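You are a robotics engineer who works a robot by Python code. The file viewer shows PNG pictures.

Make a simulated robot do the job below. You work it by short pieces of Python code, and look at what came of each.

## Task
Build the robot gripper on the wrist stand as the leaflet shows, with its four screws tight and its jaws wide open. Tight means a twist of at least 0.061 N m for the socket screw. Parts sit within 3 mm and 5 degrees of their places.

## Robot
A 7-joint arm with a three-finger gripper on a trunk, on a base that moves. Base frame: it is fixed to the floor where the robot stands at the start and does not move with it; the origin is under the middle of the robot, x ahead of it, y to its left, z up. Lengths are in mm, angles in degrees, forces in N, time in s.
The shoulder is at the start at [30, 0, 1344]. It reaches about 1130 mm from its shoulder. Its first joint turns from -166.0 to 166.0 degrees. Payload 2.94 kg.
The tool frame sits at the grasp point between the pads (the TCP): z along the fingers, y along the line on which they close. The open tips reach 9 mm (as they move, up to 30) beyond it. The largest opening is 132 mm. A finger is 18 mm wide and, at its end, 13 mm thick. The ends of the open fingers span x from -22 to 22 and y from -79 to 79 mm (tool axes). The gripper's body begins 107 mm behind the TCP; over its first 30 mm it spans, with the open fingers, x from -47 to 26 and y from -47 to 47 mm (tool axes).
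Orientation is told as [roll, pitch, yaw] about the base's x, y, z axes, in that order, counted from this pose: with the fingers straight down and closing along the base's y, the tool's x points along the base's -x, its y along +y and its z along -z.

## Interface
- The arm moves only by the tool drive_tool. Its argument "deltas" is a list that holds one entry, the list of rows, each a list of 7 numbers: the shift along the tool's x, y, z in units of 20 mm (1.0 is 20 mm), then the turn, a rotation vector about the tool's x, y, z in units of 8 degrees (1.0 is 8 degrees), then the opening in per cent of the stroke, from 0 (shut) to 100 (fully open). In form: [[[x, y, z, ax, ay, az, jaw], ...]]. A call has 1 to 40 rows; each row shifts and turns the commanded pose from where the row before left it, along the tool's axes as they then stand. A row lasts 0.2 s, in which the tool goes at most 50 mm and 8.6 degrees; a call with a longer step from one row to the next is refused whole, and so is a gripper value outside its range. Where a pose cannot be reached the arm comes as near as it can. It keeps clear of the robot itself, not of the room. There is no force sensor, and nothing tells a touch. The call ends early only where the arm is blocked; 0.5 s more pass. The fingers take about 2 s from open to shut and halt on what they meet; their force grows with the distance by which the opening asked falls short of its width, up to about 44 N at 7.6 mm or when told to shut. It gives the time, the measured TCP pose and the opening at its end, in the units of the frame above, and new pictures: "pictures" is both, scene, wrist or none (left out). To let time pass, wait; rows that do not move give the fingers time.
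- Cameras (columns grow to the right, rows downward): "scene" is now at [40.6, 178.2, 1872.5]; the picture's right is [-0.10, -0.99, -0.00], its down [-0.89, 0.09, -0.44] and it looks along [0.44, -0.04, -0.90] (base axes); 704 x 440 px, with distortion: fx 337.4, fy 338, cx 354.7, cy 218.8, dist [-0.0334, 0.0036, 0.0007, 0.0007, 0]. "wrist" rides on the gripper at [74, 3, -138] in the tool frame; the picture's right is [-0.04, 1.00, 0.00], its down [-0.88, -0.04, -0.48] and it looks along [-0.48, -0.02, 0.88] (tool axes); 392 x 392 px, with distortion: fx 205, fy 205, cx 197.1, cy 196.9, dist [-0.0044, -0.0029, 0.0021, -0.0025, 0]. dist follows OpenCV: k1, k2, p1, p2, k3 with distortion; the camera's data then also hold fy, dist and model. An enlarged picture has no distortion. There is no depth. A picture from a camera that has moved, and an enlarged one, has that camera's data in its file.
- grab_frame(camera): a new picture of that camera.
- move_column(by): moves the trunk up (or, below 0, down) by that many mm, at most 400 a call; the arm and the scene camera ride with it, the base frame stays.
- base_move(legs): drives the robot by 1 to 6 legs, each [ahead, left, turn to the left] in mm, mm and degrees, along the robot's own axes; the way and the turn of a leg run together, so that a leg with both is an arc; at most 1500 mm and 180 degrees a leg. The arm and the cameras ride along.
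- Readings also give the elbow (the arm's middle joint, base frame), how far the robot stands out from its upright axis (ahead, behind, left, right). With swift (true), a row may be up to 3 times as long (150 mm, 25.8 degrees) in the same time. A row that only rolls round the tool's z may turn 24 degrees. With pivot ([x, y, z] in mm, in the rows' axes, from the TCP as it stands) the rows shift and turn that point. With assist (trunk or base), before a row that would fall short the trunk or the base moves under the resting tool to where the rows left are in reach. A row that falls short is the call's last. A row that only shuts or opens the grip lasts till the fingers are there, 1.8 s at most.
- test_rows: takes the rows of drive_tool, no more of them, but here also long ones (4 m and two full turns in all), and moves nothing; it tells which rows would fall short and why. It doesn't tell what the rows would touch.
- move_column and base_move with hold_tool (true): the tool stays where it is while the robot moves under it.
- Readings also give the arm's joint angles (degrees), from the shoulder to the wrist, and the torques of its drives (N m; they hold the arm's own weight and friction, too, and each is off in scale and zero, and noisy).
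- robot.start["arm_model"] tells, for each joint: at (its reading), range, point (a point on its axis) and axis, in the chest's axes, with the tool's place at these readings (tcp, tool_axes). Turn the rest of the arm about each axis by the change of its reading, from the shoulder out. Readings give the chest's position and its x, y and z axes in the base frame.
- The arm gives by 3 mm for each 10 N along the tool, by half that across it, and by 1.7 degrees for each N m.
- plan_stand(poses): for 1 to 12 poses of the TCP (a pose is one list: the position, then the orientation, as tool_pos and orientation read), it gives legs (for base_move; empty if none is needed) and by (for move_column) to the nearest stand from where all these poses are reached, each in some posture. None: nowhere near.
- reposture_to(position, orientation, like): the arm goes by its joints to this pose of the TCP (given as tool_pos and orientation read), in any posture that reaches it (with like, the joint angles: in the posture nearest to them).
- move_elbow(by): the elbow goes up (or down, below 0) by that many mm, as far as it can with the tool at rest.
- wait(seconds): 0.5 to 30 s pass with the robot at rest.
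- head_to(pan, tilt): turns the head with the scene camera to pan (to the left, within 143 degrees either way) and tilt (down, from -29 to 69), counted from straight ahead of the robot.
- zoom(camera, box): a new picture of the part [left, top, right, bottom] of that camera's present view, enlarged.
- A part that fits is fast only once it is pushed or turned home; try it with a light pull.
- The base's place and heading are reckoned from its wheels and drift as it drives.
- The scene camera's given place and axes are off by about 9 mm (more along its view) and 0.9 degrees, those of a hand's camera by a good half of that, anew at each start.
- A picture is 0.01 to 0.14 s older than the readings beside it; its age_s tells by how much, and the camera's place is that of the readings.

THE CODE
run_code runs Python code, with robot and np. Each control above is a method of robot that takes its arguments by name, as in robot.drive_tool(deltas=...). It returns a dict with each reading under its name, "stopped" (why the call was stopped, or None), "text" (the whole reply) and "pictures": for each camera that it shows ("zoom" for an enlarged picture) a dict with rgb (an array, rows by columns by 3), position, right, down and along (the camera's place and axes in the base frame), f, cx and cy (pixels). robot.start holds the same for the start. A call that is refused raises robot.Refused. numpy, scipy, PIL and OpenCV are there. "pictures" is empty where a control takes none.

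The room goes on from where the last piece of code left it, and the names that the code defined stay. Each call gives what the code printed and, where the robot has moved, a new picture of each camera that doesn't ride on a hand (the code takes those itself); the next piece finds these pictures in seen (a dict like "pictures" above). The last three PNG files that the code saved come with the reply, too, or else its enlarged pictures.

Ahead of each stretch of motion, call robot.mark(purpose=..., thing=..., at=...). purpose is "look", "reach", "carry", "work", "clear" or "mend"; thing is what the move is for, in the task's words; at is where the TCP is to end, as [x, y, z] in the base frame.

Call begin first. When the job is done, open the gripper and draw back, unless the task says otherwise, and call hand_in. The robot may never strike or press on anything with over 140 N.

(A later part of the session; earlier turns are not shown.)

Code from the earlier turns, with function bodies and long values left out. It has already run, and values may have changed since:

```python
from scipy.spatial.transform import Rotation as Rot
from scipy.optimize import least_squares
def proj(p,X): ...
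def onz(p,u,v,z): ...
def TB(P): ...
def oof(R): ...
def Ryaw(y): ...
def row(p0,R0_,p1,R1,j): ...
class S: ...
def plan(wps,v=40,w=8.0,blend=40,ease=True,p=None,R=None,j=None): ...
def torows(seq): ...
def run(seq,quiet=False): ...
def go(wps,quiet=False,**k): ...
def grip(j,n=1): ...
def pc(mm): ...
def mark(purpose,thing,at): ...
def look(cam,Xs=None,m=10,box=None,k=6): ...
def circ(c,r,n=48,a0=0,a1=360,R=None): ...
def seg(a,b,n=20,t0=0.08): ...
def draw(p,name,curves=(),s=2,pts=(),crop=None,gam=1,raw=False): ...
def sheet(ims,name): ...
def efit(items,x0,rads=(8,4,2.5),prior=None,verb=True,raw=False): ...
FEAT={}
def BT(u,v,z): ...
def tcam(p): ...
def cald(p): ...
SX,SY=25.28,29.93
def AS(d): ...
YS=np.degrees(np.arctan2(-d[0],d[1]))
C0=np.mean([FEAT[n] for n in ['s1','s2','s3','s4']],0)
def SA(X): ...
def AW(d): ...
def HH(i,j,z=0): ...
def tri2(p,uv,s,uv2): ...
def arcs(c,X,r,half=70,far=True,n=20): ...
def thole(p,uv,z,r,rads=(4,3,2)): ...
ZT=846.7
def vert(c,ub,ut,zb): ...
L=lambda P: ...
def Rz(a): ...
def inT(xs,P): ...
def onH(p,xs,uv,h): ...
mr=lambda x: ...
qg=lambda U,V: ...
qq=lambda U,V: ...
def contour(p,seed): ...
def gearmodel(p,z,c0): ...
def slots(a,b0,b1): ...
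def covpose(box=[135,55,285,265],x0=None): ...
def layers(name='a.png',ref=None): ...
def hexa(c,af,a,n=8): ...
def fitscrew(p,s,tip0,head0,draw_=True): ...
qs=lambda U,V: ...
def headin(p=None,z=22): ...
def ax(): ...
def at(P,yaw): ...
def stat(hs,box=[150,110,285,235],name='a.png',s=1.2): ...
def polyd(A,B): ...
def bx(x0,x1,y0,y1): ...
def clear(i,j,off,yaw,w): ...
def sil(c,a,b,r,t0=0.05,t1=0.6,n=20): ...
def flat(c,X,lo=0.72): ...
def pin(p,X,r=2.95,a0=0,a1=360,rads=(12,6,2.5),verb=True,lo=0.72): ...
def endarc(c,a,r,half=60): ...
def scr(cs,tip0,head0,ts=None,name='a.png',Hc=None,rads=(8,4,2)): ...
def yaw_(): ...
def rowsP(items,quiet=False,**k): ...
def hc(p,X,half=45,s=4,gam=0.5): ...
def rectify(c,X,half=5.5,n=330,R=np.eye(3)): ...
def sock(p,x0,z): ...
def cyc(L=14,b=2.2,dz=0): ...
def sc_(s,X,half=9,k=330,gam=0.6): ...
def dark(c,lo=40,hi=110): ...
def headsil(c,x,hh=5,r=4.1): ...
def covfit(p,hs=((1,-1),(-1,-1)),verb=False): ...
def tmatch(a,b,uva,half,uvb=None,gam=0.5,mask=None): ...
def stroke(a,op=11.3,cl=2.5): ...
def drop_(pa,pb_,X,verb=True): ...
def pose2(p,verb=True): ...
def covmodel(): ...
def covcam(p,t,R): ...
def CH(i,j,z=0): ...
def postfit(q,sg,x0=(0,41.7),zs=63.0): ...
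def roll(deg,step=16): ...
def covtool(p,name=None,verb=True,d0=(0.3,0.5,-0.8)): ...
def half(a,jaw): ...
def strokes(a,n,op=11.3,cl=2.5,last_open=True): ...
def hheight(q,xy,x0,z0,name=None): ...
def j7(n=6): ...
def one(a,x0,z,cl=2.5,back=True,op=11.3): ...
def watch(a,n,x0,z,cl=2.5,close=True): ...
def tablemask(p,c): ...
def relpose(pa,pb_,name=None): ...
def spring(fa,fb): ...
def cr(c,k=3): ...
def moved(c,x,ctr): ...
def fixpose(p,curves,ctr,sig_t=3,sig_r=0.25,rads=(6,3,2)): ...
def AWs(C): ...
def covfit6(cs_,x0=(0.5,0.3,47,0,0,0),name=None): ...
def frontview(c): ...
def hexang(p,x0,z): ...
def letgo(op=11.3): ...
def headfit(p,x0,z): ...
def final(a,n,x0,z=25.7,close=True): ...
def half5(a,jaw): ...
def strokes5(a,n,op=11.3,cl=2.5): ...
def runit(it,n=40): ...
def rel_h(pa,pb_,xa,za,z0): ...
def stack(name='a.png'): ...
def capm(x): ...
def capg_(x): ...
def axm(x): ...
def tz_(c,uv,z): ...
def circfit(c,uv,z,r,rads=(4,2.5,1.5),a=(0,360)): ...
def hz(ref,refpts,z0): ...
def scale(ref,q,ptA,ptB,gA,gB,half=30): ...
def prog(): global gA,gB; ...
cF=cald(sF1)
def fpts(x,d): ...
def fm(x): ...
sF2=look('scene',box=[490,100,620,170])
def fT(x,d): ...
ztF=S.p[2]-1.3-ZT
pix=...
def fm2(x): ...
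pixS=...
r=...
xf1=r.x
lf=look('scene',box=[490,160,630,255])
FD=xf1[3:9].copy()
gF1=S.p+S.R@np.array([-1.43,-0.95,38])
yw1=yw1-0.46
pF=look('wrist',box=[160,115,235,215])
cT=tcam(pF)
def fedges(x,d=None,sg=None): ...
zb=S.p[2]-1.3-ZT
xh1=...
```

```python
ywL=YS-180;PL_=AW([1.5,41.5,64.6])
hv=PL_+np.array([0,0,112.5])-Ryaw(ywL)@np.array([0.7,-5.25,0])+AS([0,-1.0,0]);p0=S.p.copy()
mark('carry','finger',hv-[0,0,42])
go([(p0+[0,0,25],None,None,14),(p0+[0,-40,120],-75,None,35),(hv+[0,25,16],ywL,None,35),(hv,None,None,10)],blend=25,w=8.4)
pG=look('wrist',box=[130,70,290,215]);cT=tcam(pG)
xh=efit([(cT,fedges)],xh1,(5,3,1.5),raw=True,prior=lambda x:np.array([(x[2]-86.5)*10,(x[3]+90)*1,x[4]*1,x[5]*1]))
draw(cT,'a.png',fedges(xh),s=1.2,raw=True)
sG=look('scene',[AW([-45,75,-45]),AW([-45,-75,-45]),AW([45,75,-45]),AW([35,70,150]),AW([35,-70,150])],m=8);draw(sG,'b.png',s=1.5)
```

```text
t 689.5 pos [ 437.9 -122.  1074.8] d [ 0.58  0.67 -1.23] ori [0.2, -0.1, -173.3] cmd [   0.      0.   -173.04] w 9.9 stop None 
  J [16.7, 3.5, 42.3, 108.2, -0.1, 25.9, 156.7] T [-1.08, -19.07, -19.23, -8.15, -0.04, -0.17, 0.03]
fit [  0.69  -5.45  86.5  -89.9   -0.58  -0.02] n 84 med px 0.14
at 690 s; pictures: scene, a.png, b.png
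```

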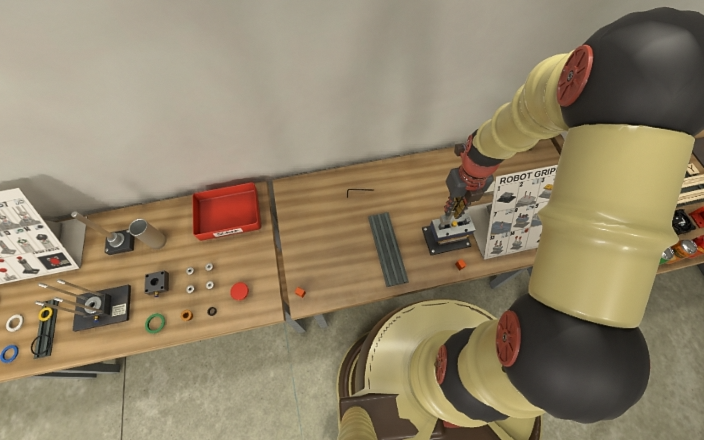

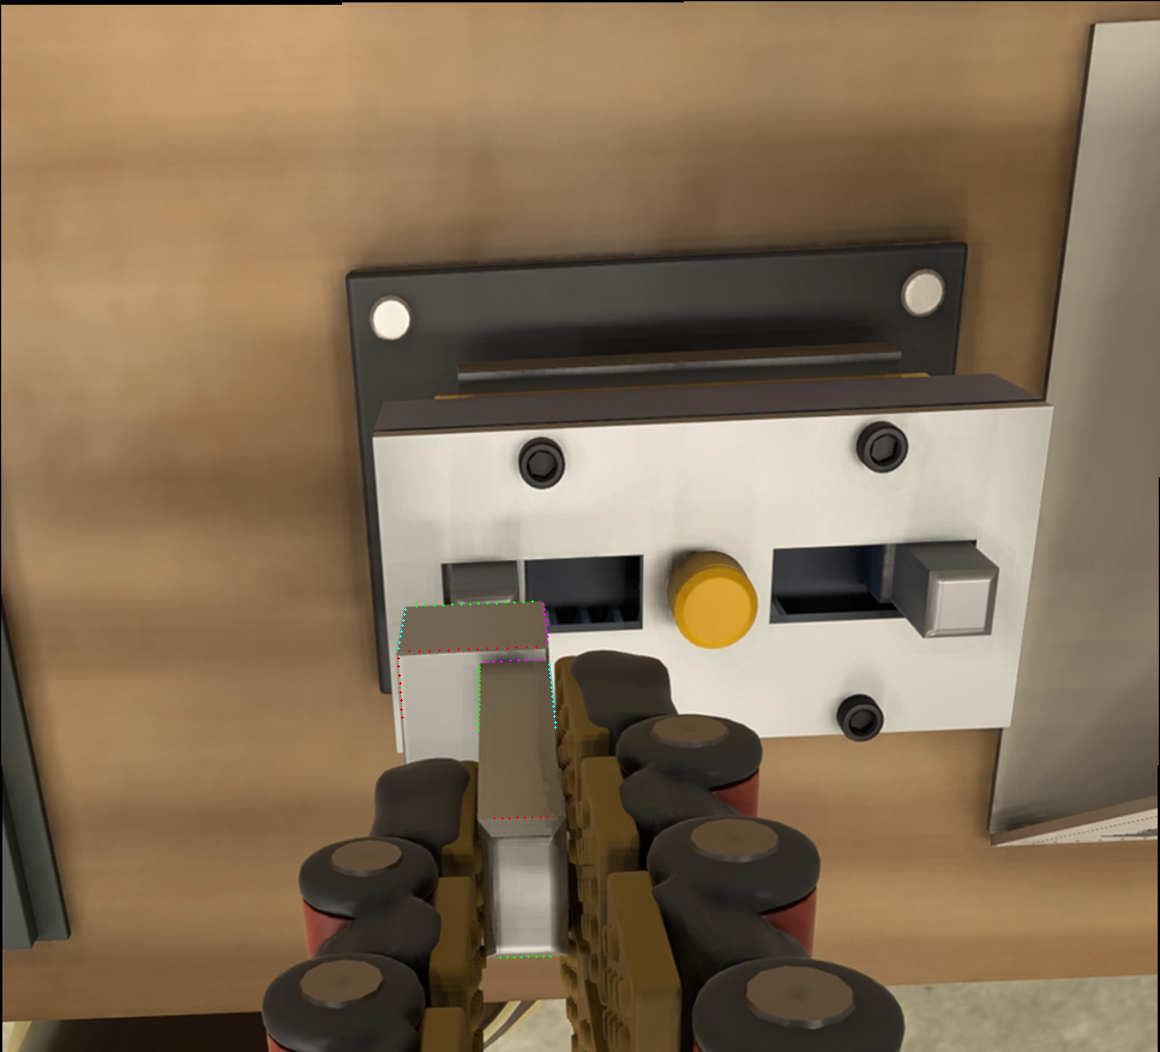

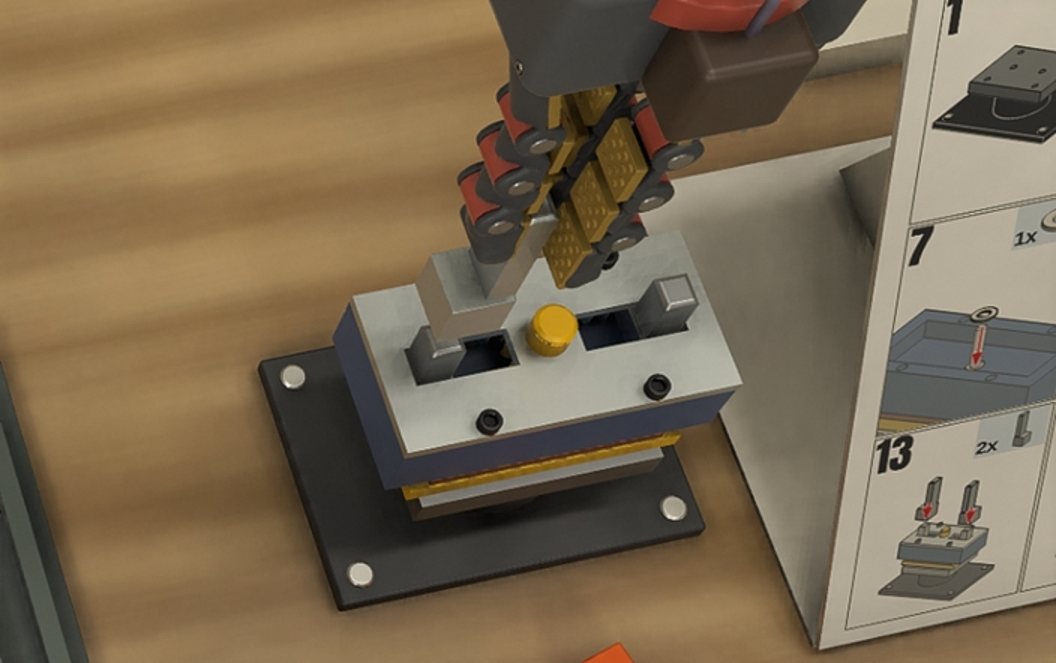

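```python
FEAT['b4']=AW([40,-59.9,-42.4])
def wpose(p,bs,extra=()):
    cur=[circ(FEAT[k],4.3,30) for k in bs]+list(extra)
    return fixpose(p,cur,p['tp'],sig_r=0.12,rads=(10,5,2))
heads=[circ(AW([i*SX+0.3,j*SY,51.6]),4.1,24) for i,j in ((1,1),(1,-1))]
cwG=wpose(pG,('b1','b4'))
csG=fixpose(sG,[circ(FEAT[k],4.45,30) for k in ('b1','b2','b3')],C0,sig_r=0.02,rads=(3,2,1.5))
def postP(x):
    Rp=Rz(YS+x[2]);o=AW([x[0],x[1],0]);return lambda i,j,z:o+Rp@np.array([i*x[4]/2,j*x[4]/2,0])+[0,0,z]
def pe_w(x,full):
    P=postP(x);H=x[3];E=[seg(P(1,1,H),P(1,-1,H),10,.15),seg(P(1,1,49),P(1,1,H-1),8),seg(P(1,-1,49),P(1,-1,H-1),8)]
    if full: E+=[seg(P(-1,1,H),P(-1,-1,H),10,.15),seg(P(1,-1,H),P(-1,-1,H),10,.15),seg(P(1,1,H),P(-1,1,H),10,.15)]
    return E
def pe_s(x,full):
    P=postP(x);H=x[3];E=[seg(P(1,1,49),P(1,1,H-1),8),seg(P(-1,-1,49),P(-1,-1,H-1),8),seg(P(-1,1,49),P(-1,1,H-3),8)]
    if full: E+=[seg(P(1,1,H),P(1,-1,H),10,.15),seg(P(1,-1,H),P(-1,-1,H),10,.15)]
    return E
xr=efit([(cwG,lambda x:pe_w(x,1)),(csG,lambda x:pe_s(x,1))],[1,-41,0,63.5,12],(6,3,1.5),raw=True,prior=lambda x:np.array([x[2]*.5]))
xl=efit([(cwG,lambda x:pe_w(x,0)),(csG,lambda x:pe_s(x,0))],[1.5,41.5,0,xr[3],xr[4]],(6,3,1.5),raw=True,prior=lambda x:np.array([x[2]*.5,(x[3]-xr[3])*3,(x[4]-xr[4])*5]))
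def crp(c,X,h,curves,k=500):
    uv=proj(c,np.array([X]))[0];r=h*c['f']/np.linalg.norm(X-c['position']);return draw(c,None,curves,s=k/2/r,crop=[int(uv[0]-r),int(uv[1]-r),int(uv[0]+r),int(uv[1]+r)],raw=True)
def tool2w(c,p):
    t=tcam(p);Rc=np.stack([c['right'],c['down'],c['along']],1);Rt=np.stack([t['right'],t['down'],t['along']],1);R=Rc@Rt.T;return c['position']-R@t['position'],R
o,Rw=tool2w(cwG,pG);print('TCP true-cmd',o-S.p,'block bottom',SA(o+Rw@xh[:3]),'yaw',oof(Rw))
P=fT(xh,FD);a,b,h=FD[:3];blk=[np.array([o+Rw@y for y in C]) for C in [seg(P(a/2,-b/2,0),P(-a/2,-b/2,0)),seg(P(a/2,-b/2,h),P(-a/2,-b/2,h)),seg(P(a/2,b/2,0),P(a/2,-b/2,0)),seg(P(a/2,b/2,h),P(a/2,-b/2,h))]]
sheet([crp(cwG,AW([0,41,58]),14,pe_w(xl,0)),crp(cwG,AW([0,-41,58]),14,pe_w(xr,1)),crp(csG,AW([0,41,80]),28,pe_s(xl,0)+blk)],'a.png')
```

```text
fit [0.6  1.38 1.02 0.   0.01 0.04] n 66 med px 0.46
fit [ 0.23 -0.08 -0.59  0.   -0.   -0.01] n 96 med px 0.27
fit [  1.35 -41.8    0.06  63.94  11.95] n 98 med px 0.13
fit [  0.2   42.4  -11.19  63.9   12.52] n 43 med px 0.20
TCP true-cmd [ 0.17  2.15 -1.93] block bottom [ 1.79 42.8  88.67] yaw [   0.01   -0.11 -173.36]
at 690 s; pictures: a.png
```

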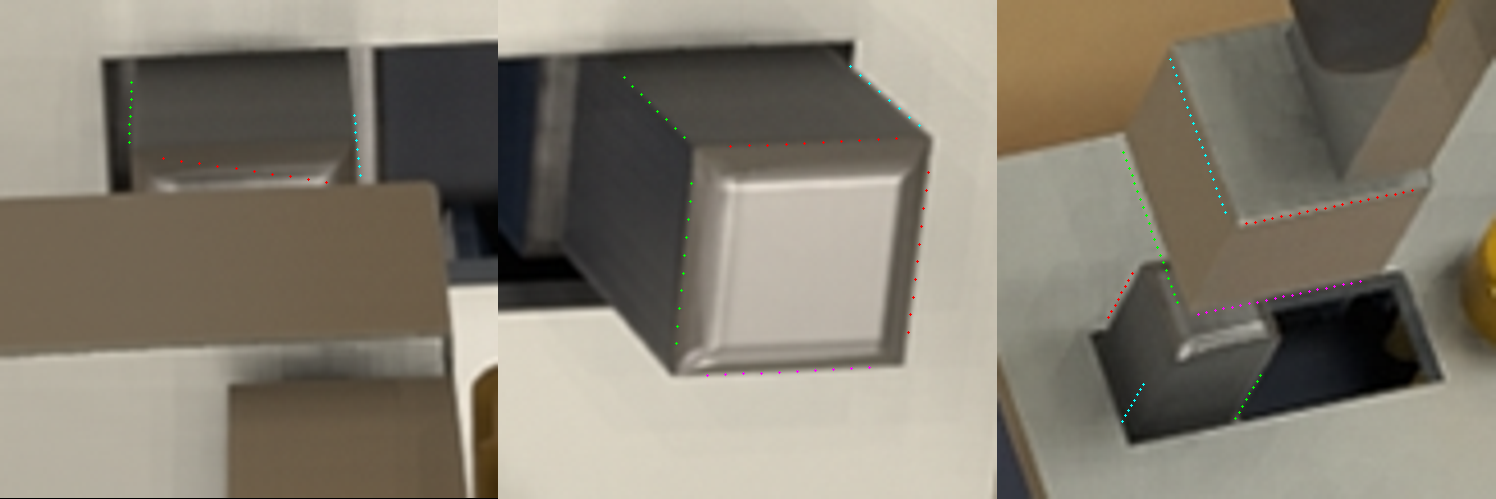

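```python
def pe_w2(x):
    P=postP(x);H=x[3];return [seg(P(1,1,49),P(1,1,H-1),8),seg(P(1,-1,49),P(1,-1,H-1),8)]
xl=efit([(cwG,pe_w2),(csG,lambda x:pe_s(x,0))],[1.5,42.2,0,63.94,11.95],(3,2,1.5),raw=True,prior=lambda x:np.array([x[2]*20,(x[3]-63.94)*20,(x[4]-11.95)*20]))
sheet([crp(cwG,AW([0,41,58]),14,pe_w(xl,0)),crp(csG,AW([0,41,60]),18,pe_s(xl,0)+[seg(postP(xl)(-1,1,63.94),postP(xl)(-1,-1,63.94))])],'a.png')
```

```text
fit [-0.57 42.79  0.   63.94 11.95] n 28 med px 0.10
at 690 s; pictures: a.png
```

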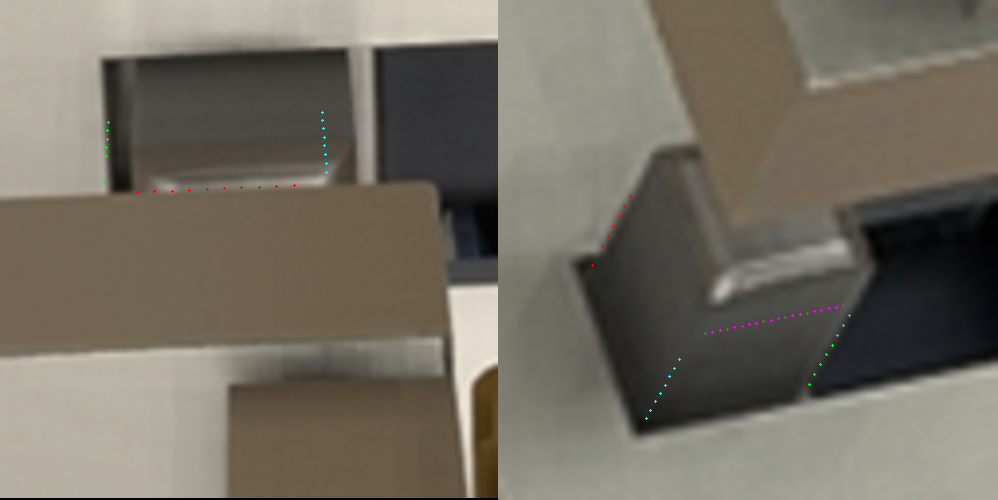

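```python
p0=S.p+AS([0,-1.5,0]);zF0=S.p[2]
go([(p0+[0,0,-17],ywL+0.3,None,8),(p0+[0,0,-31],None,None,3.5)],blend=1)
def chkF(xh0,side=1,name='a.png'):
    p=look('wrist',box=[130,90,290,215]);c=tcam(p)
    x=efit([(c,fedges)],xh0,(5,3,1.5),raw=True,prior=lambda x:np.array([(x[2]-xh0[2])*1,(x[3]-xh0[3])*1,x[4]*1,x[5]*1]))
    s=look('scene',[AW([-45,75,-45]),AW([-45,-75,-45]),AW([45,75,-45]),AW([35,70,150]),AW([35,-70,150])],m=8)
    X=AW([0,41*side,60]);sheet([crp(cald(p),X,30,[],600),crp(cald(s),X,40,[],600)],name);return p,s,x
pG2,sG2,x=chkF(xh)
```

```text
t 691.6 pos [ 437.3 -122.9 1042.7] d [-0.2   1.25 -2.33] ori [0.2, 0.3, -172.7] cmd [   0.      0.   -172.74] w 9.9 stop None 
  J [16.9, 6.3, 44.4, 106.9, 0.0, 21.9, 155.8] T [-1.06, -19.36, -19.08, -7.61, -0.06, -0.33, 0.1]
fit [  0.82  -5.51  86.18 -89.9   -0.51  -0.03] n 88 med px 0.17
at 692 s; pictures: scene, a.png
```

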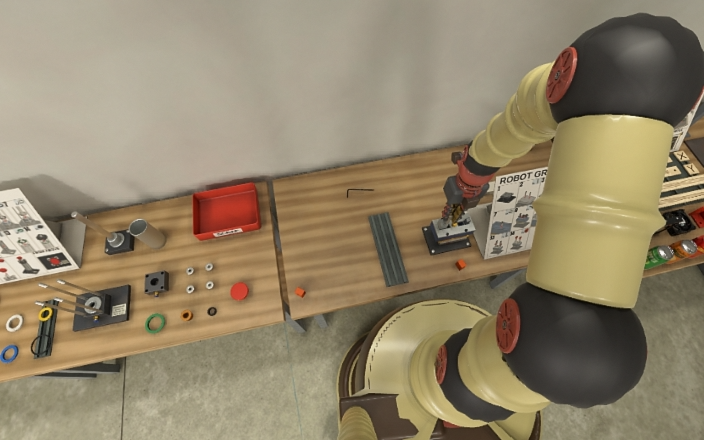

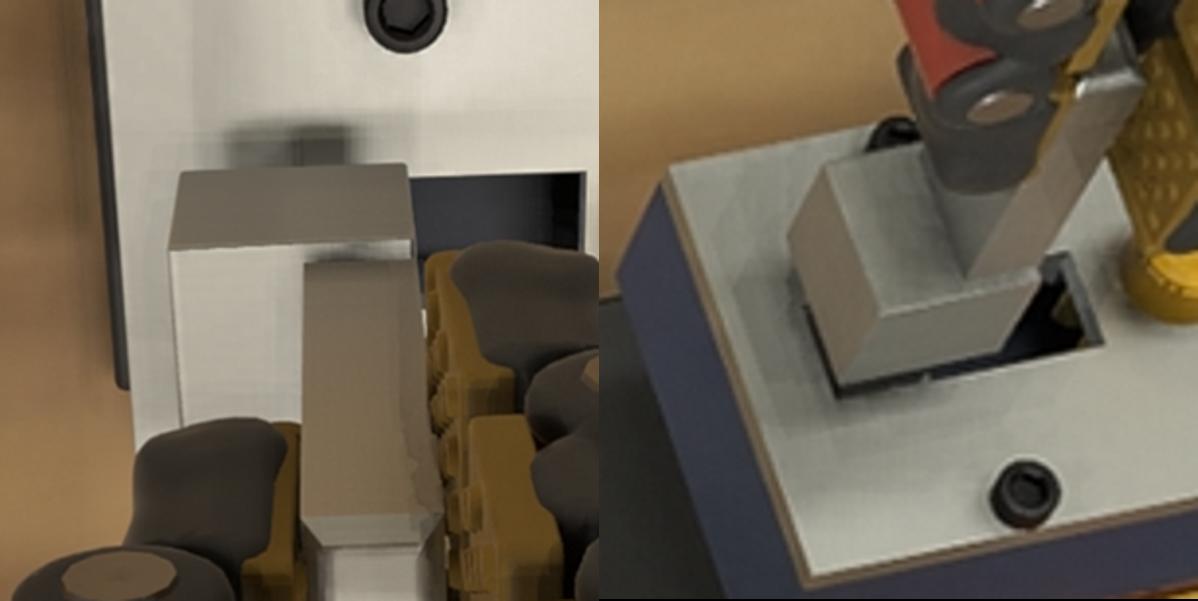

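```python
def push(steps,lim=4.5,v=2.5):
    T0=S.r['joint torques'][1];z0=S.p[2];m0=S.pm[2]
    for dz in steps:
        go([(S.p-[0,0,dz],None,None,v)],quiet=True);T=S.r['joint torques']
        print('down %.1f read %.1f'%(z0-S.p[2],m0-S.pm[2]),'T',T)
        if T[1]-T0>lim: break
mark('work','finger',S.p-[0,0,10])
push([8,3,2,2])
pG3,sG3,x=chkF(xh)
cw_=wpose(pG3,('b1','b4'));o,Rw=tool2w(cw_,pG3);print('block bottom',SA(o+Rw@x[:3]))
```

```text
down 8.0 read 6.8 T [-0.68, -20.13, -19.31, -7.15, 0.11, -0.42, -0.02]
down 11.0 read 9.8 T [-0.72, -20.24, -19.79, -7.5, 0.22, -0.43, -0.01]
down 13.0 read 10.0 T [-1.02, -17.58, -17.32, -6.33, 0.15, -0.53, -0.01]
down 15.0 read 10.1 T [-0.97, -16.54, -16.6, -6.35, 0.08, -0.81, 0.01]
fit [  1.88  -5.86  86.88 -90.05  -0.08   0.94] n 75 med px 0.13
fit [ 0.57  1.86  0.64  0.01  0.01 -0.02] n 66 med px 0.42
block bottom [ 2.95 41.6  46.38]
at 695 s; pictures: scene, a.png
```

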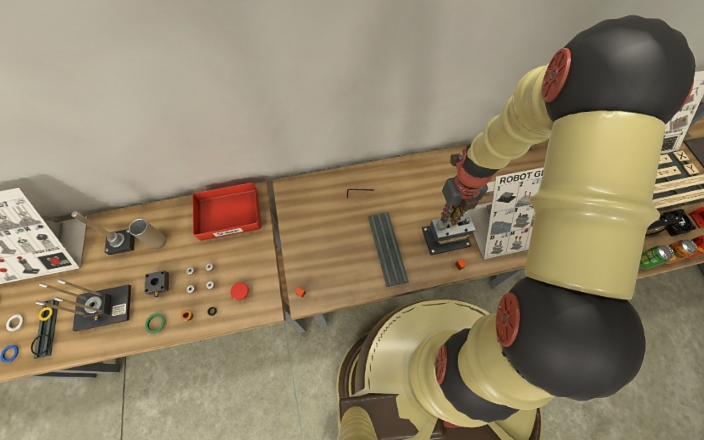

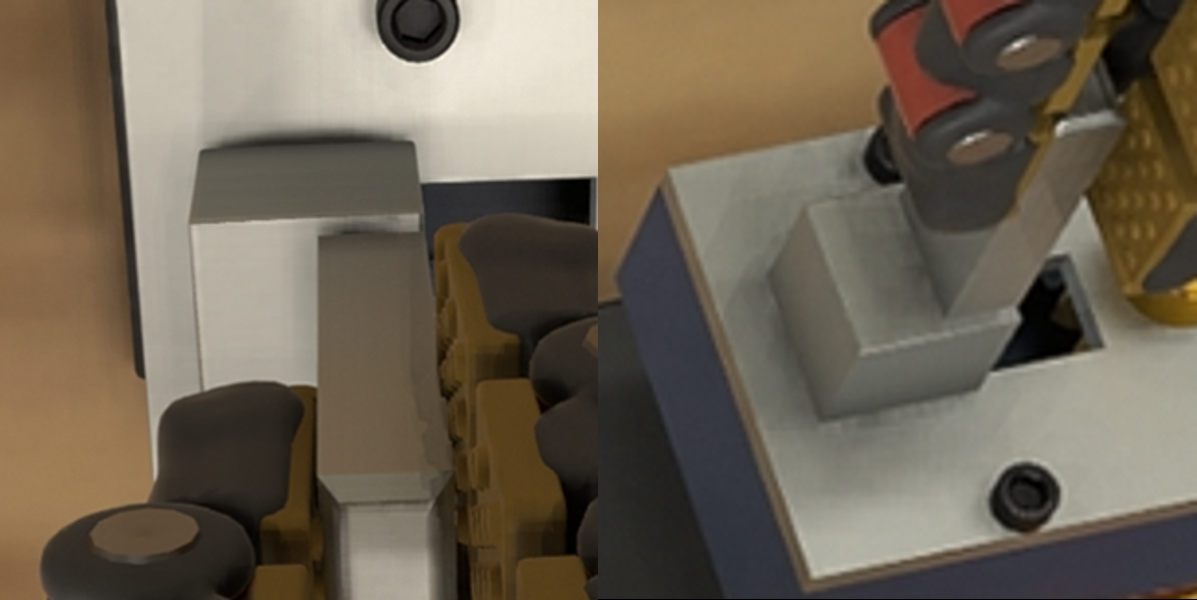

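```python
go([(S.p+[0,0,4.3],None,None,2.5),(S.p+[0,0,4.3]+AS([-1.8,0.6,0]),None,None,1)],blend=0.5)
pG4,sG4,x=chkF(xh)
cw_=wpose(pG4,('b1','b4'));o,Rw=tool2w(cw_,pG4);print('block bottom',SA(o+Rw@x[:3]),'blade top',SA(o+Rw@fT(x,FD)(-5.87,0,77)))
```

```text
t 696.0 pos [ 435.7 -123.6 1033.5] d [ 0.06  0.18 -0.83] ori [0.0, 0.3, -172.7] cmd [   0.      0.   -172.74] w 9.9 stop None 
  J [17.0, 7.2, 45.2, 106.6, 0.2, 20.4, 155.6] T [-0.73, -20.41, -19.11, -6.73, -0.16, 0.0, 0.09]
fit [  0.61  -5.84  86.02 -90.11  -0.15  -0.26] n 89 med px 0.21
fit [ 1.35  0.48 -0.72 -0.01  0.   -0.04] n 64 med px 0.41
block bottom [ 0.66 41.78 47.31] blade top [  0.54  36.21 124.33]
at 696 s; pictures: scene, a.png
```

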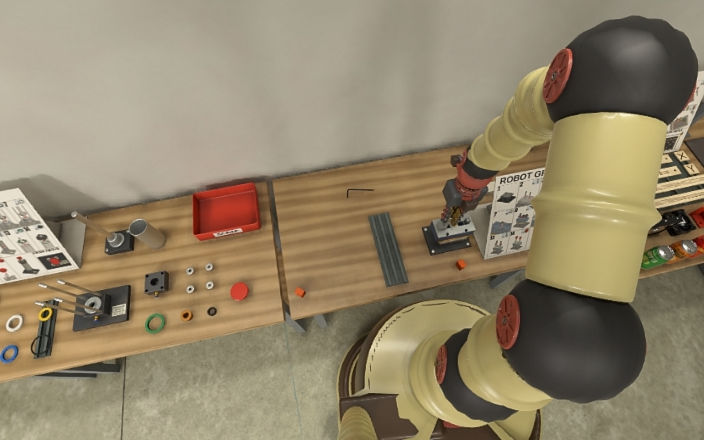

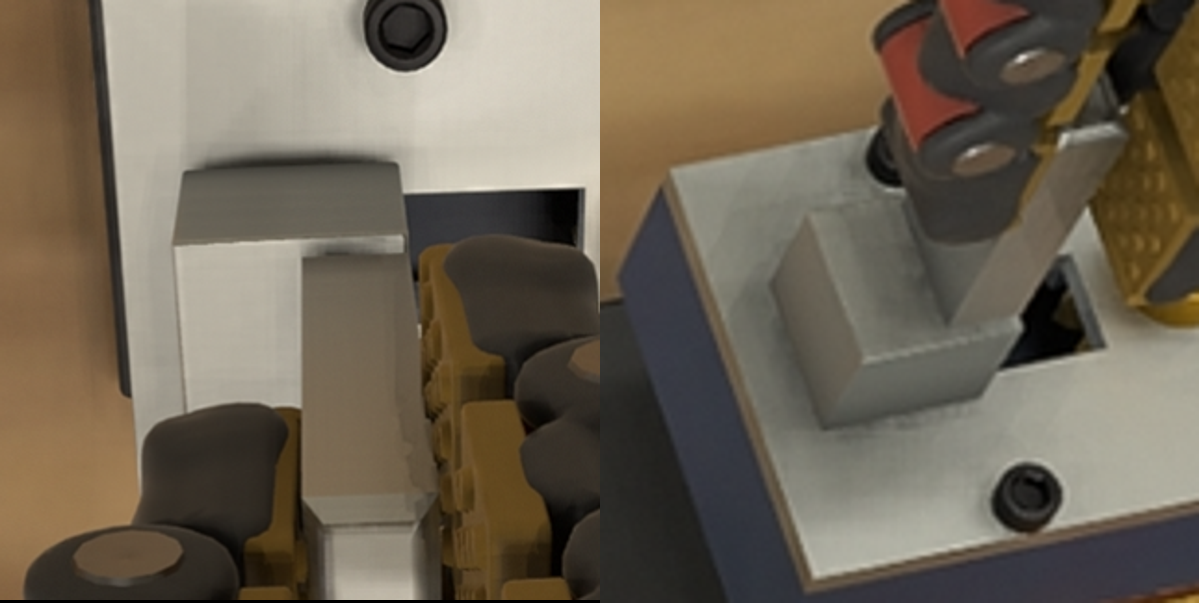

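```python
mark('clear','finger',S.p+[0,0,40])
grip(pc(22))
c2=cald(sF2)
pix=np.array([(384,440),(381,482),(436,493),(355,516),(409,528),(414,484),(414,447),(482,361),(481,397),(507,400)])/1.6-0.2
def fm3(x):
    a,b,h,t,wb,H=FD;P=fpts(x,FD)
    return np.array([P(a/2,-b/2,h),P(a/2,b/2,h),P(-a/2,b/2,h),P(a/2,b/2,0),P(-a/2,b/2,0),P(-a/2+t,wb/2,h),P(-a/2+t,-wb/2,h),P(-a/2+t,-wb/2,H),P(-a/2+t,wb/2,H),P(-a/2,wb/2,H)])
r=least_squares(lambda x:(proj(c2,fm3(x))-pix).ravel(),[775,-570,65]);print(r.x,np.abs(r.fun).max(),TB([*r.x[:2],0]));F2=r.x
draw(c2,'a.png',[fm3(F2)],s=5,crop=[190,200,350,350],raw=True)
# wall, table end and the other leaflet
for nm,uv,z in [('table corner',(552,337),ZT),('table back',(100,415),ZT),('other leaflet foot',(682,325),ZT)]: print(nm,TB(onz(c2,uv[0]/1.6,uv[1]/1.6,z)))
```

```text
t 697.1 pos [ 435.5 -123.5 1033.7] d [-0.14  0.28 -0.63] ori [0.1, 0.0, -172.8] cmd [   0.      0.   -172.74] w 21.7 stop None 
  J [16.9, 7.4, 45.0, 106.5, 0.0, 20.9, 155.8] T [-0.98, -19.39, -18.65, -6.99, -0.01, -0.16, 0.08]
[ 775.55 -553.84   68.97] 2.6743487682505815 [ 708.82 -637.01    0.  ]
table corner [ 772.61 -740.72  846.7 ]
table back [ 772.29 -544.2   846.7 ]
other leaflet foot [ 767.68 -795.75  846.7 ]
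at 697 s; pictures: scene, a.png
```

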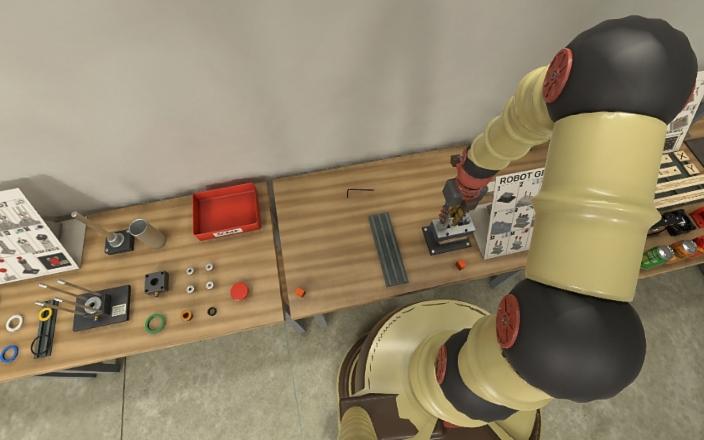

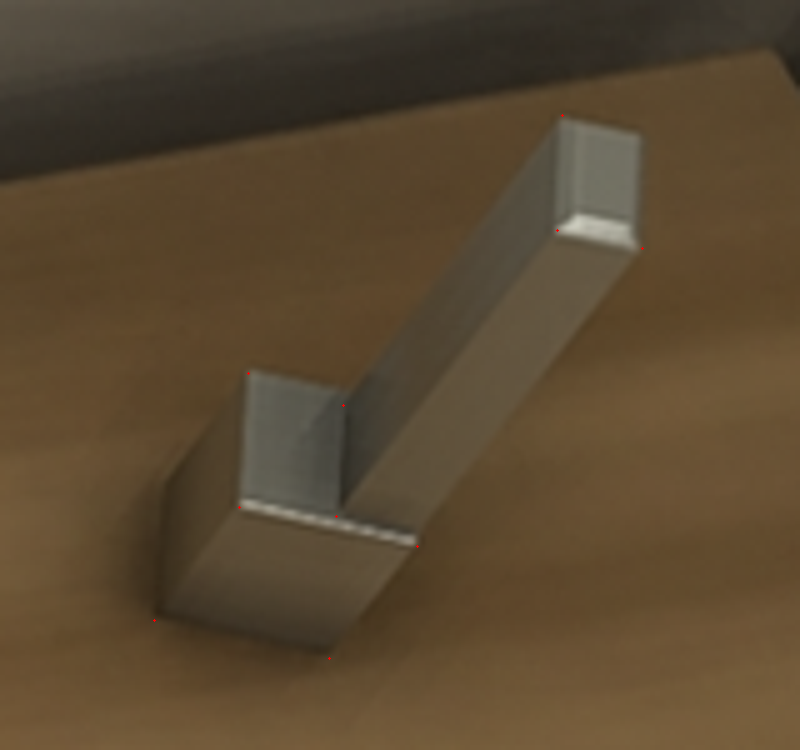

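```python
def Rt_(yaw,tilt): return Ryaw(yaw)@Rot.from_rotvec([0,-tilt,0],degrees=True).as_matrix()
e2_=np.array([np.cos(np.radians(F2[2])),np.sin(np.radians(F2[2])),0]);bl2=np.r_[F2[:2],ZT+68]-5.87*e2_
for tilt in (15,18,20,23):
    R2_=Rt_(F2[2]-90,tilt);g=bl2-R2_@np.array([0,0,19])+[0,0,1.3]
    rows=[]
    pa,Ra=S.p,S.R
    for pb_,Rb in [(BT(570,-230,1080),Ryaw(-100)),(g+[0,0,130],R2_),(g+[0,0,45],R2_),(g,R2_)]:
        rows.append([float(v) for v in row(pa,Ra,pb_,Rb,20)]);pa,Ra=pb_,Rb
    print(tilt,g.round(1),robot.test_rows(deltas=[rows])['text'][:600])
print(S.r['trunk travel left (down, up)'])
```

```text
15 [ 768.9 -557.6  934.4] would fall short: row 4 (row 4: the arm is stretched; short by 20.0 mm and 0.0 degrees; the last pose is in reach with the trunk moved by -50.0 mm; with assist the robot looks for a place from which the rows are in reach)
18 [ 768.  -557.2  934.1] every row is in reach
20 [ 767.4 -557.   933.9] every row is in reach
23 [ 766.5 -556.7  933.5] every row is in reach
[-416.0, 124.0]
at 697 s; pictures: scene
```

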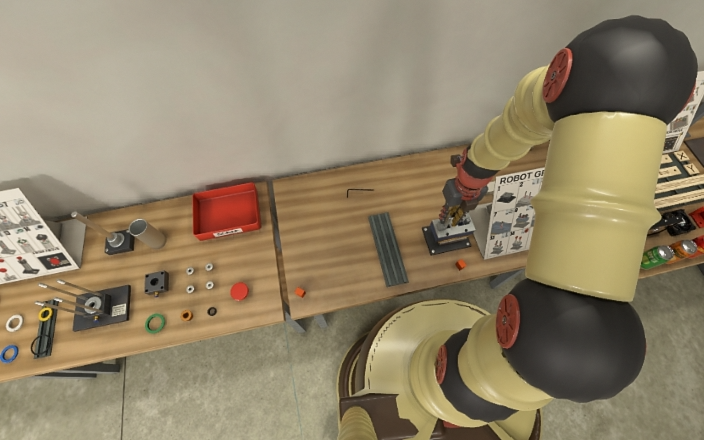

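```python
TILT=22;R2_=Rt_(F2[2]-90,TILT);gF2=bl2-R2_@np.array([0,0,19])+[0,0,1.3];hv=gF2+[0,0,52];p0=S.p.copy()
wps=[(p0+[0,0,42],None,None,16),(BT(575,-235,1085),Rt_(-110,6),pc(36),40),(BT(655,-520,1075),Rt_(-35,20),None,45),(hv+[0,0,35],R2_,None,35),(hv,None,None,14)]
seq=plan(wps,blend=40,w=8.4);print(len(seq),robot.test_rows(deltas=[torows(seq)[:40]])['text'])
mark('reach','finger',gF2)
run(seq)
pF=look('wrist',[np.r_[F2[:2],ZT+85],np.r_[F2[:2],ZT]],m=25)
draw(pF,'a.png',[fm3(F2)],s=1.6)
s=look('scene',box=[490,60,620,170]);draw(s,'b.png',s=1.3)
```

```text
28 every row is in reach
t 703.9 pos [ 765.1 -555.8  985.5] d [-1.7   0.96 -0.12] ori [0.0, -22.1, -21.1] cmd [ -0.   -22.   -21.03] w 35.5 stop None 
  J [39.1, 70.7, 12.0, 37.0, 10.5, 39.2, -24.8] T [-1.43, -42.26, -27.92, -14.13, 0.23, -0.87, 0.09]
at 704 s; pictures: scene, a.png, b.png
```

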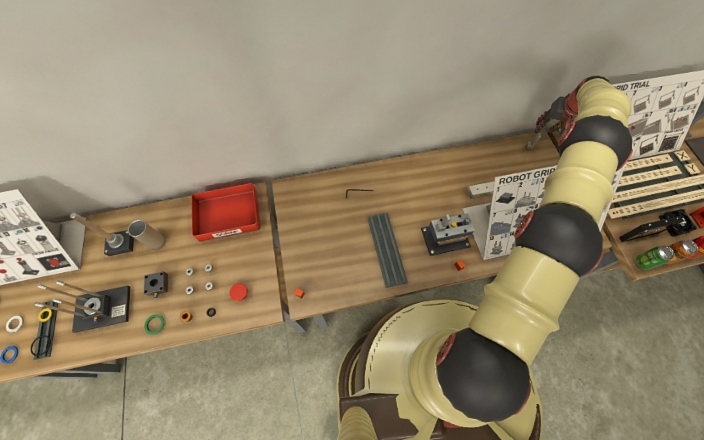

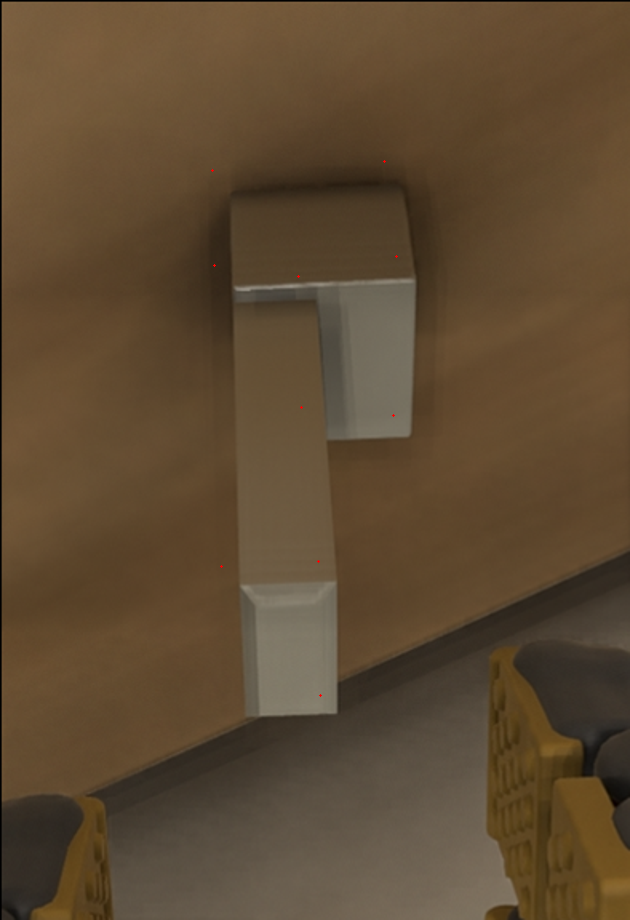

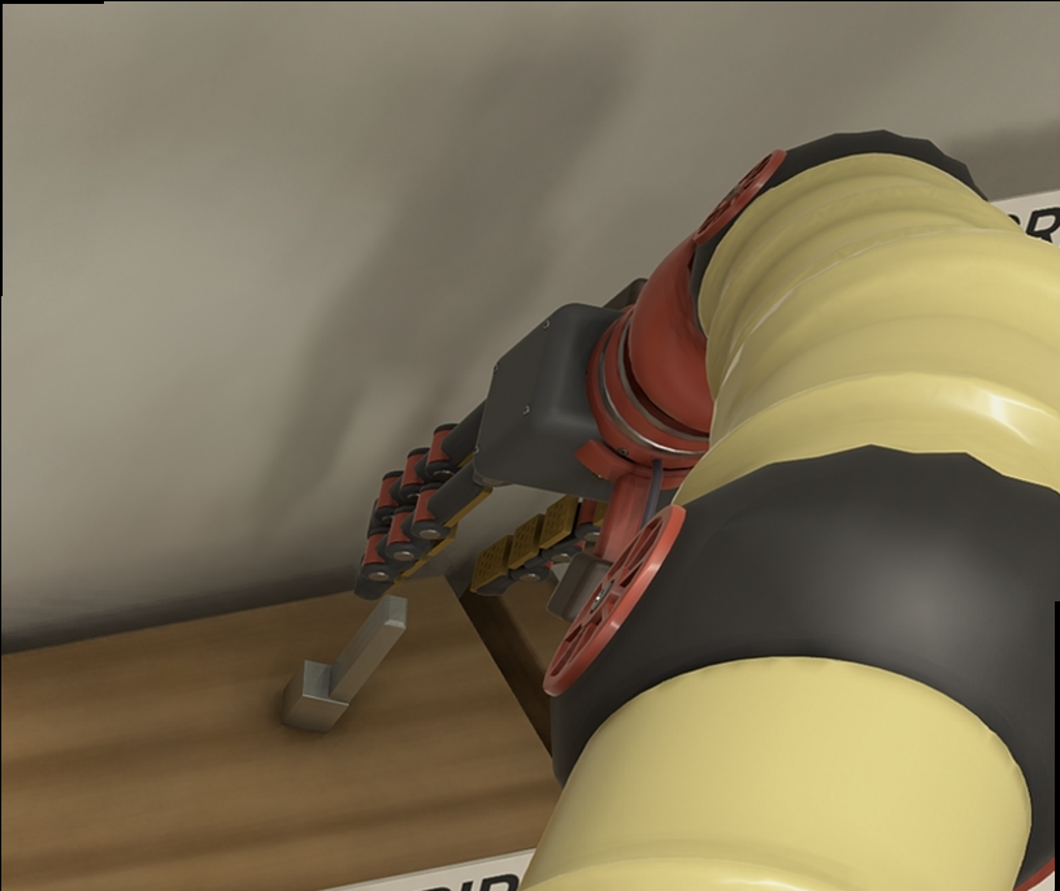

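```python
cT=tcam(pF)
pix=np.array([(234,289),(416,279),(411,436),(232,193),(402,185),(234,304),(317,300),(240,584),(335,580),(246,716),(338,712)])/1.6-0.2
def fm4(x):
    a,b,h,t,wb,H=FD;P=fT(x,FD)
    return np.array([P(-a/2,-b/2,h),P(a/2,-b/2,h),P(a/2,b/2,h),P(-a/2,-b/2,0),P(a/2,-b/2,0),P(-a/2,-wb/2,h),P(-a/2+t,-wb/2,h),P(-a/2,-wb/2,H),P(-a/2+t,-wb/2,H),P(-a/2,wb/2,H),P(-a/2+t,wb/2,H)])
r=least_squares(lambda x:np.r_[(proj(cT,fm4(x))-pix).ravel(),x[4]*3,(x[5]-22.05)*3],[40,8,130,90,0,22]);print(r.x,np.abs(r.fun).max())
xf2=efit([(cT,fedges)],r.x,(3,2,1.5),raw=True,prior=lambda x:np.array([x[4]*5,(x[5]-22.05)*5]))
for x in (r.x,xf2): print('block in cmd world',(S.p+S.R@x[:3]).round(1),'heading',np.degrees(np.arctan2(*(S.R@(fT(x,FD)(1,0,0)-fT(x,FD)(0,0,0)))[1::-1])).round(2))
draw(cT,'a.png',fedges(xf2),s=1.6,raw=True)
```

```text
[ 40.29   6.88 133.89  89.54  -0.43  21.62] 1.3258867643963868
fit [ 40.86   6.6  128.83  89.22  -0.21  20.82] n 92 med px 0.20
block in cmd world [ 781.2 -554.9  846.4] heading 69.51
block in cmd world [ 778.9 -554.3  850.9] heading 69.79
at 704 s; pictures: a.png
```

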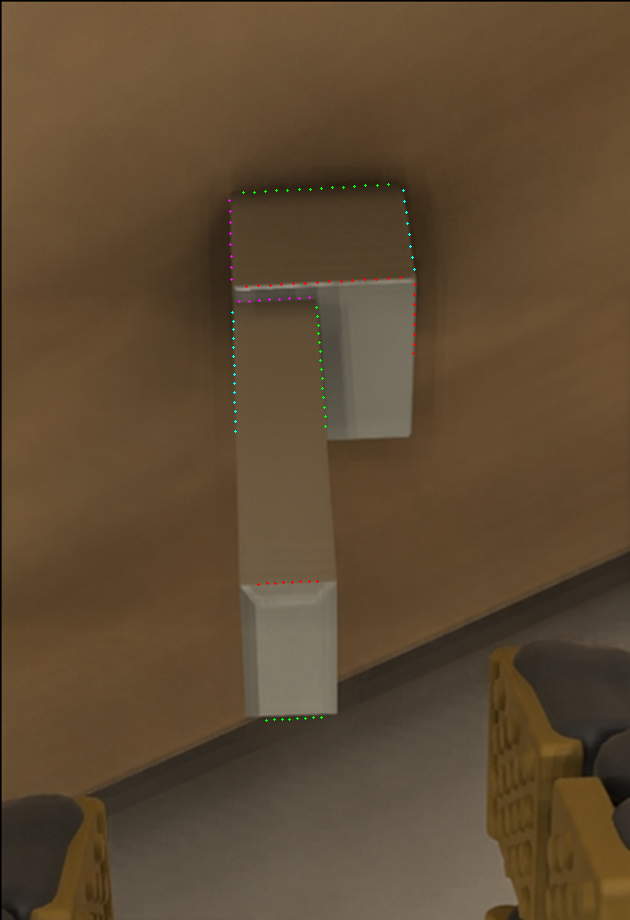

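```python
F2=np.array([780.6,-554.75,69.6]);e2_=np.array([np.cos(np.radians(F2[2])),np.sin(np.radians(F2[2])),0]);bl2=np.r_[F2[:2],847.5+68]-5.87*e2_
R2_=Rt_(F2[2]-90,TILT);gF2=bl2-R2_@np.array([0,0,19])
go([(gF2+[0,0,34],R2_,pc(24),12),(gF2,None,None,9)],blend=6)
pF=look('wrist',box=[160,85,240,215]);cT=tcam(pF)
x0=np.r_[S.R.T@(np.r_[F2[:2],847.5]-S.p),90,0,22];print(x0)
def fitheld(c,x0,wz=3):
    dn=np.array([np.sin(np.radians(x0[5])),0,np.cos(np.radians(x0[5]))])
    return efit([(c,fedges)],x0,(8,4,2,1.5),raw=True,prior=lambda x:np.array([((x[:3]-x0[:3])@dn)*wz*3,(x[3]-x0[3])*1,(x[4]-x0[4])*2,(x[5]-x0[5])*2]))
x=fitheld(cT,x0);print('blade at pad',fT(x,FD)(-5.87,0,68))
draw(cT,'a.png',fedges(x),s=1.3,raw=True)
```

```text
t 706.1 pos [ 772.5 -557.4  933.4] d [0.62 0.37 0.28] ori [0.0, -21.9, -20.7] cmd [  0.  -22.  -20.4] w 23.4 stop None 
  J [38.9, 79.2, 9.3, 30.8, 10.5, 39.9, -25.1] T [-0.83, -43.19, -27.28, -13.8, 0.31, -0.97, 0.02]
[25.47  5.87 82.05 90.    0.   22.  ]
fit [27.66  5.83 77.88 87.96 -0.3  22.01] n 87 med px 0.29
blade at pad [ 1.98 -0.38 14.94]
at 706 s; pictures: scene, a.png
```

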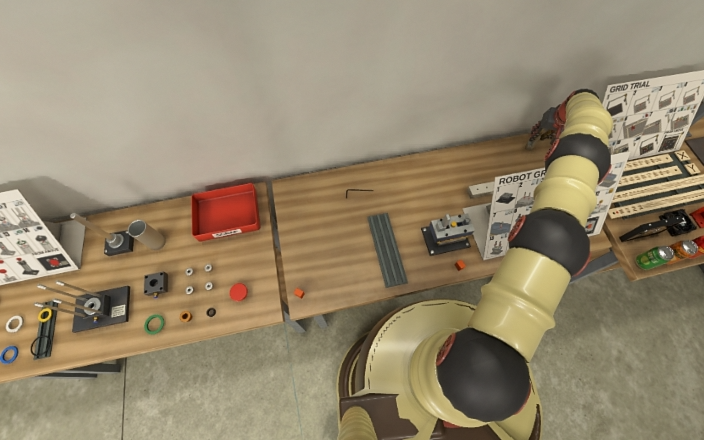

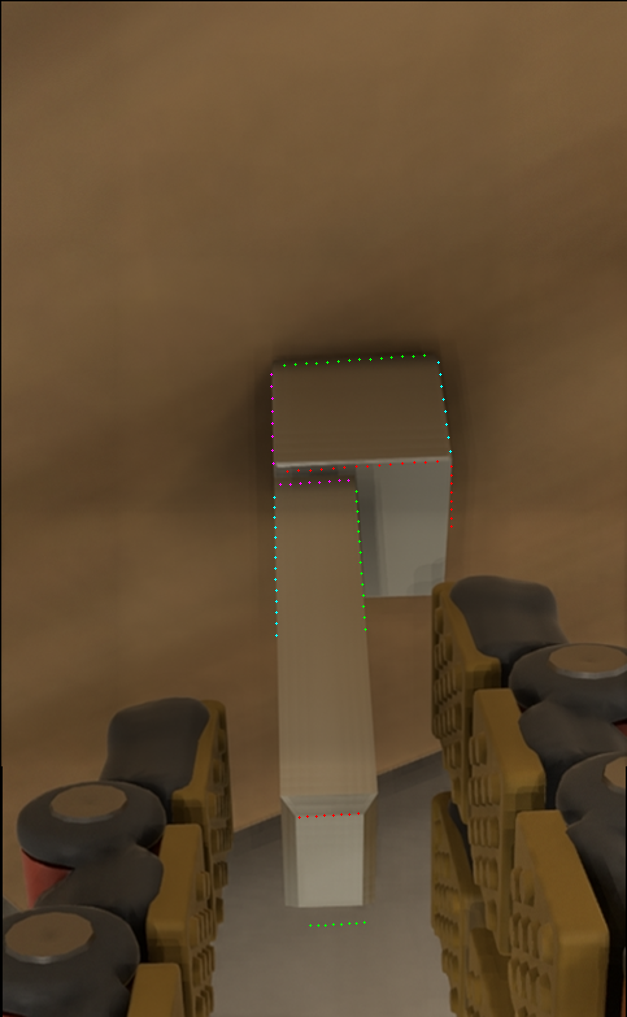

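```python
grip(pc(2.3))
pF=look('wrist',box=[175,110,225,210]);cT=tcam(pF);draw(cT,'a.png',s=2,raw=True)
```

```text
t 707.7 pos [ 772.4 -557.5  932.8] d [ 0.52  0.27 -0.32] ori [0.0, -21.8, -20.7] cmd [  0.  -22.  -20.4] w 10.0 stop None 
  J [38.9, 78.9, 9.5, 31.1, 10.5, 39.8, -25.1] T [-0.83, -43.24, -27.65, -13.98, 0.2, -0.88, 0.06]
at 708 s; pictures: scene, a.png
```

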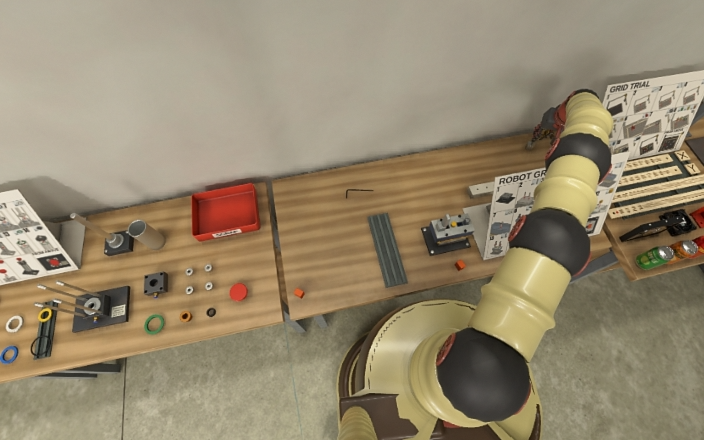

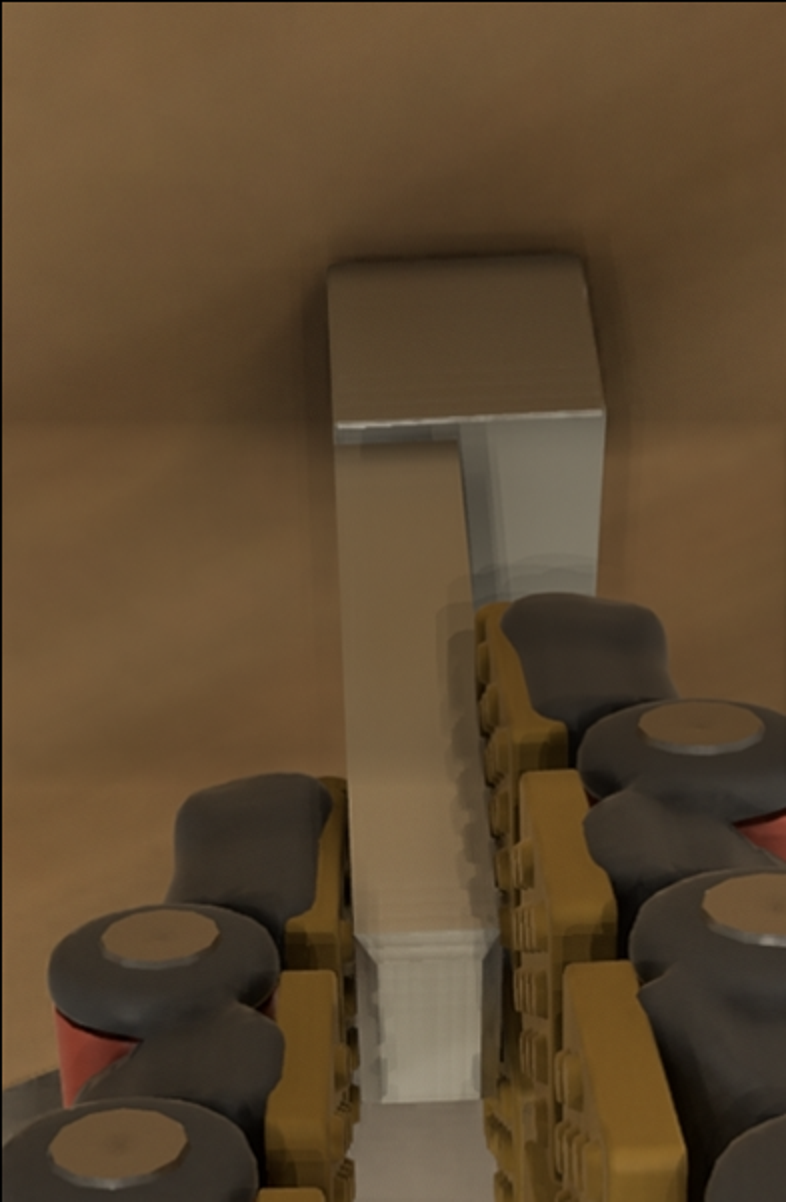

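```python
pix=np.array([(334,427),(606,412),(328,268),(582,254),(335,447),(460,440),(354,933),(499,929)])/2-0.25
def fm5(x): return fm4(x)[[0,1,3,4,5,6,7,8]]
dn=np.array([np.sin(np.radians(22)),0,np.cos(np.radians(22))])
r=least_squares(lambda x:np.r_[(proj(cT,fm5(x))-pix).ravel(),x[4]*1,(x[5]-21.8)*3,((x[:3]-x0[:3])@dn)*1],x0);print(r.x,np.abs(r.fun).max());xh2=r.x
ywR=YS-180;RR_=Rt_(ywR,xh2[5]);PR_=AW([1.35,-41.8,65.5])
hv=PR_+[0,0,21]-RR_@xh2[:3]-np.array([0.2,1.8,-1.6]);print(hv,TB(hv))
p0=S.p.copy()
wps=[(p0+[0,0,25],None,None,14),(p0+[0,0,110]+BT(-10,15,0),None,None,30),(BT(655,-520,1085),Rt_(-35,22),None,40),(BT(578,-236,1100),Rt_(-108,22),None,40),(hv+[0,0,25]+BT(20,0,0),RR_,None,30),(hv,None,None,10)]
seq=plan(wps,blend=35,w=8.4);print(len(seq),robot.test_rows(deltas=[torows(seq)[:40]])['text'])
```

```text
[25.69  5.64 82.59 89.37  0.24 21.24] 1.6793510951163988
[ 452.25 -194.56 1073.31] [ 427.68 -243.86 1073.31]
30 every row is in reach
at 708 s; pictures: scene
```

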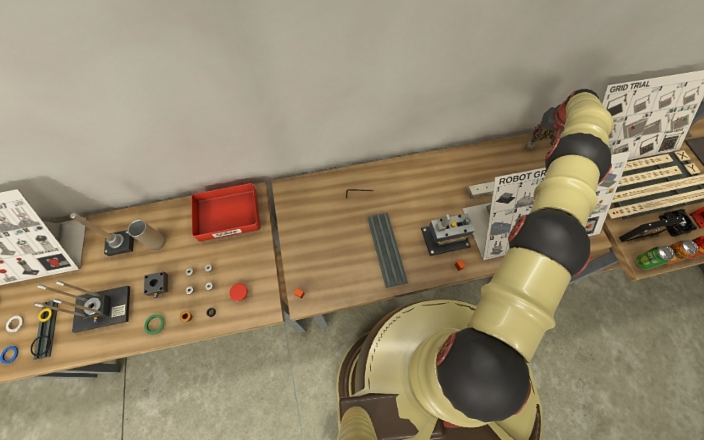

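```python
RR_=Rt_(ywR,21.7);hv=PR_+[0,0,21]-RR_@xh2[:3]-np.array([0.2,1.8,-1.6])
wps[-2]=(hv+[0,0,25]+BT(20,3,0),RR_,None,30);wps[-1]=(hv,None,None,10)
mark('carry','finger',hv-[0,0,39])
go(wps,blend=35,w=8.4)
pH1=look('wrist',box=[95,15,260,210]);cT=tcam(pH1)
x=efit([(cT,lambda x:fedges(x)[:9])],xh2,(3,2,1.5),raw=True,prior=lambda x:np.array([((x[:3]-xh2[:3])@dn)*10,(x[3]-xh2[3])*1,(x[4]-xh2[4])*2,(x[5]-xh2[5])*2]))
draw(cT,'a.png',fedges(x),s=1.0,raw=True)
sH1=look('scene',[AW([-45,75,-45]),AW([-45,-75,-45]),AW([45,75,-45]),AW([35,70,150]),AW([35,-70,150])],m=8);draw(sH1,'b.png',s=1.5)
```

```text
t 714.8 pos [ 451.8 -191.6 1071.5] d [-1.14  2.87 -1.76] ori [0.2, -21.5, -173.4] cmd [   0.    -21.7  -173.04] w 10.0 stop None 
  J [19.2, 15.0, 45.5, 84.3, -11.5, 55.0, 162.4] T [-0.32, -25.38, -22.02, -8.85, -0.31, 0.83, 0.03]
fit [25.8   5.62 82.53 89.62  0.12 21.06] n 74 med px 0.24
at 715 s; pictures: scene, a.png, b.png
```

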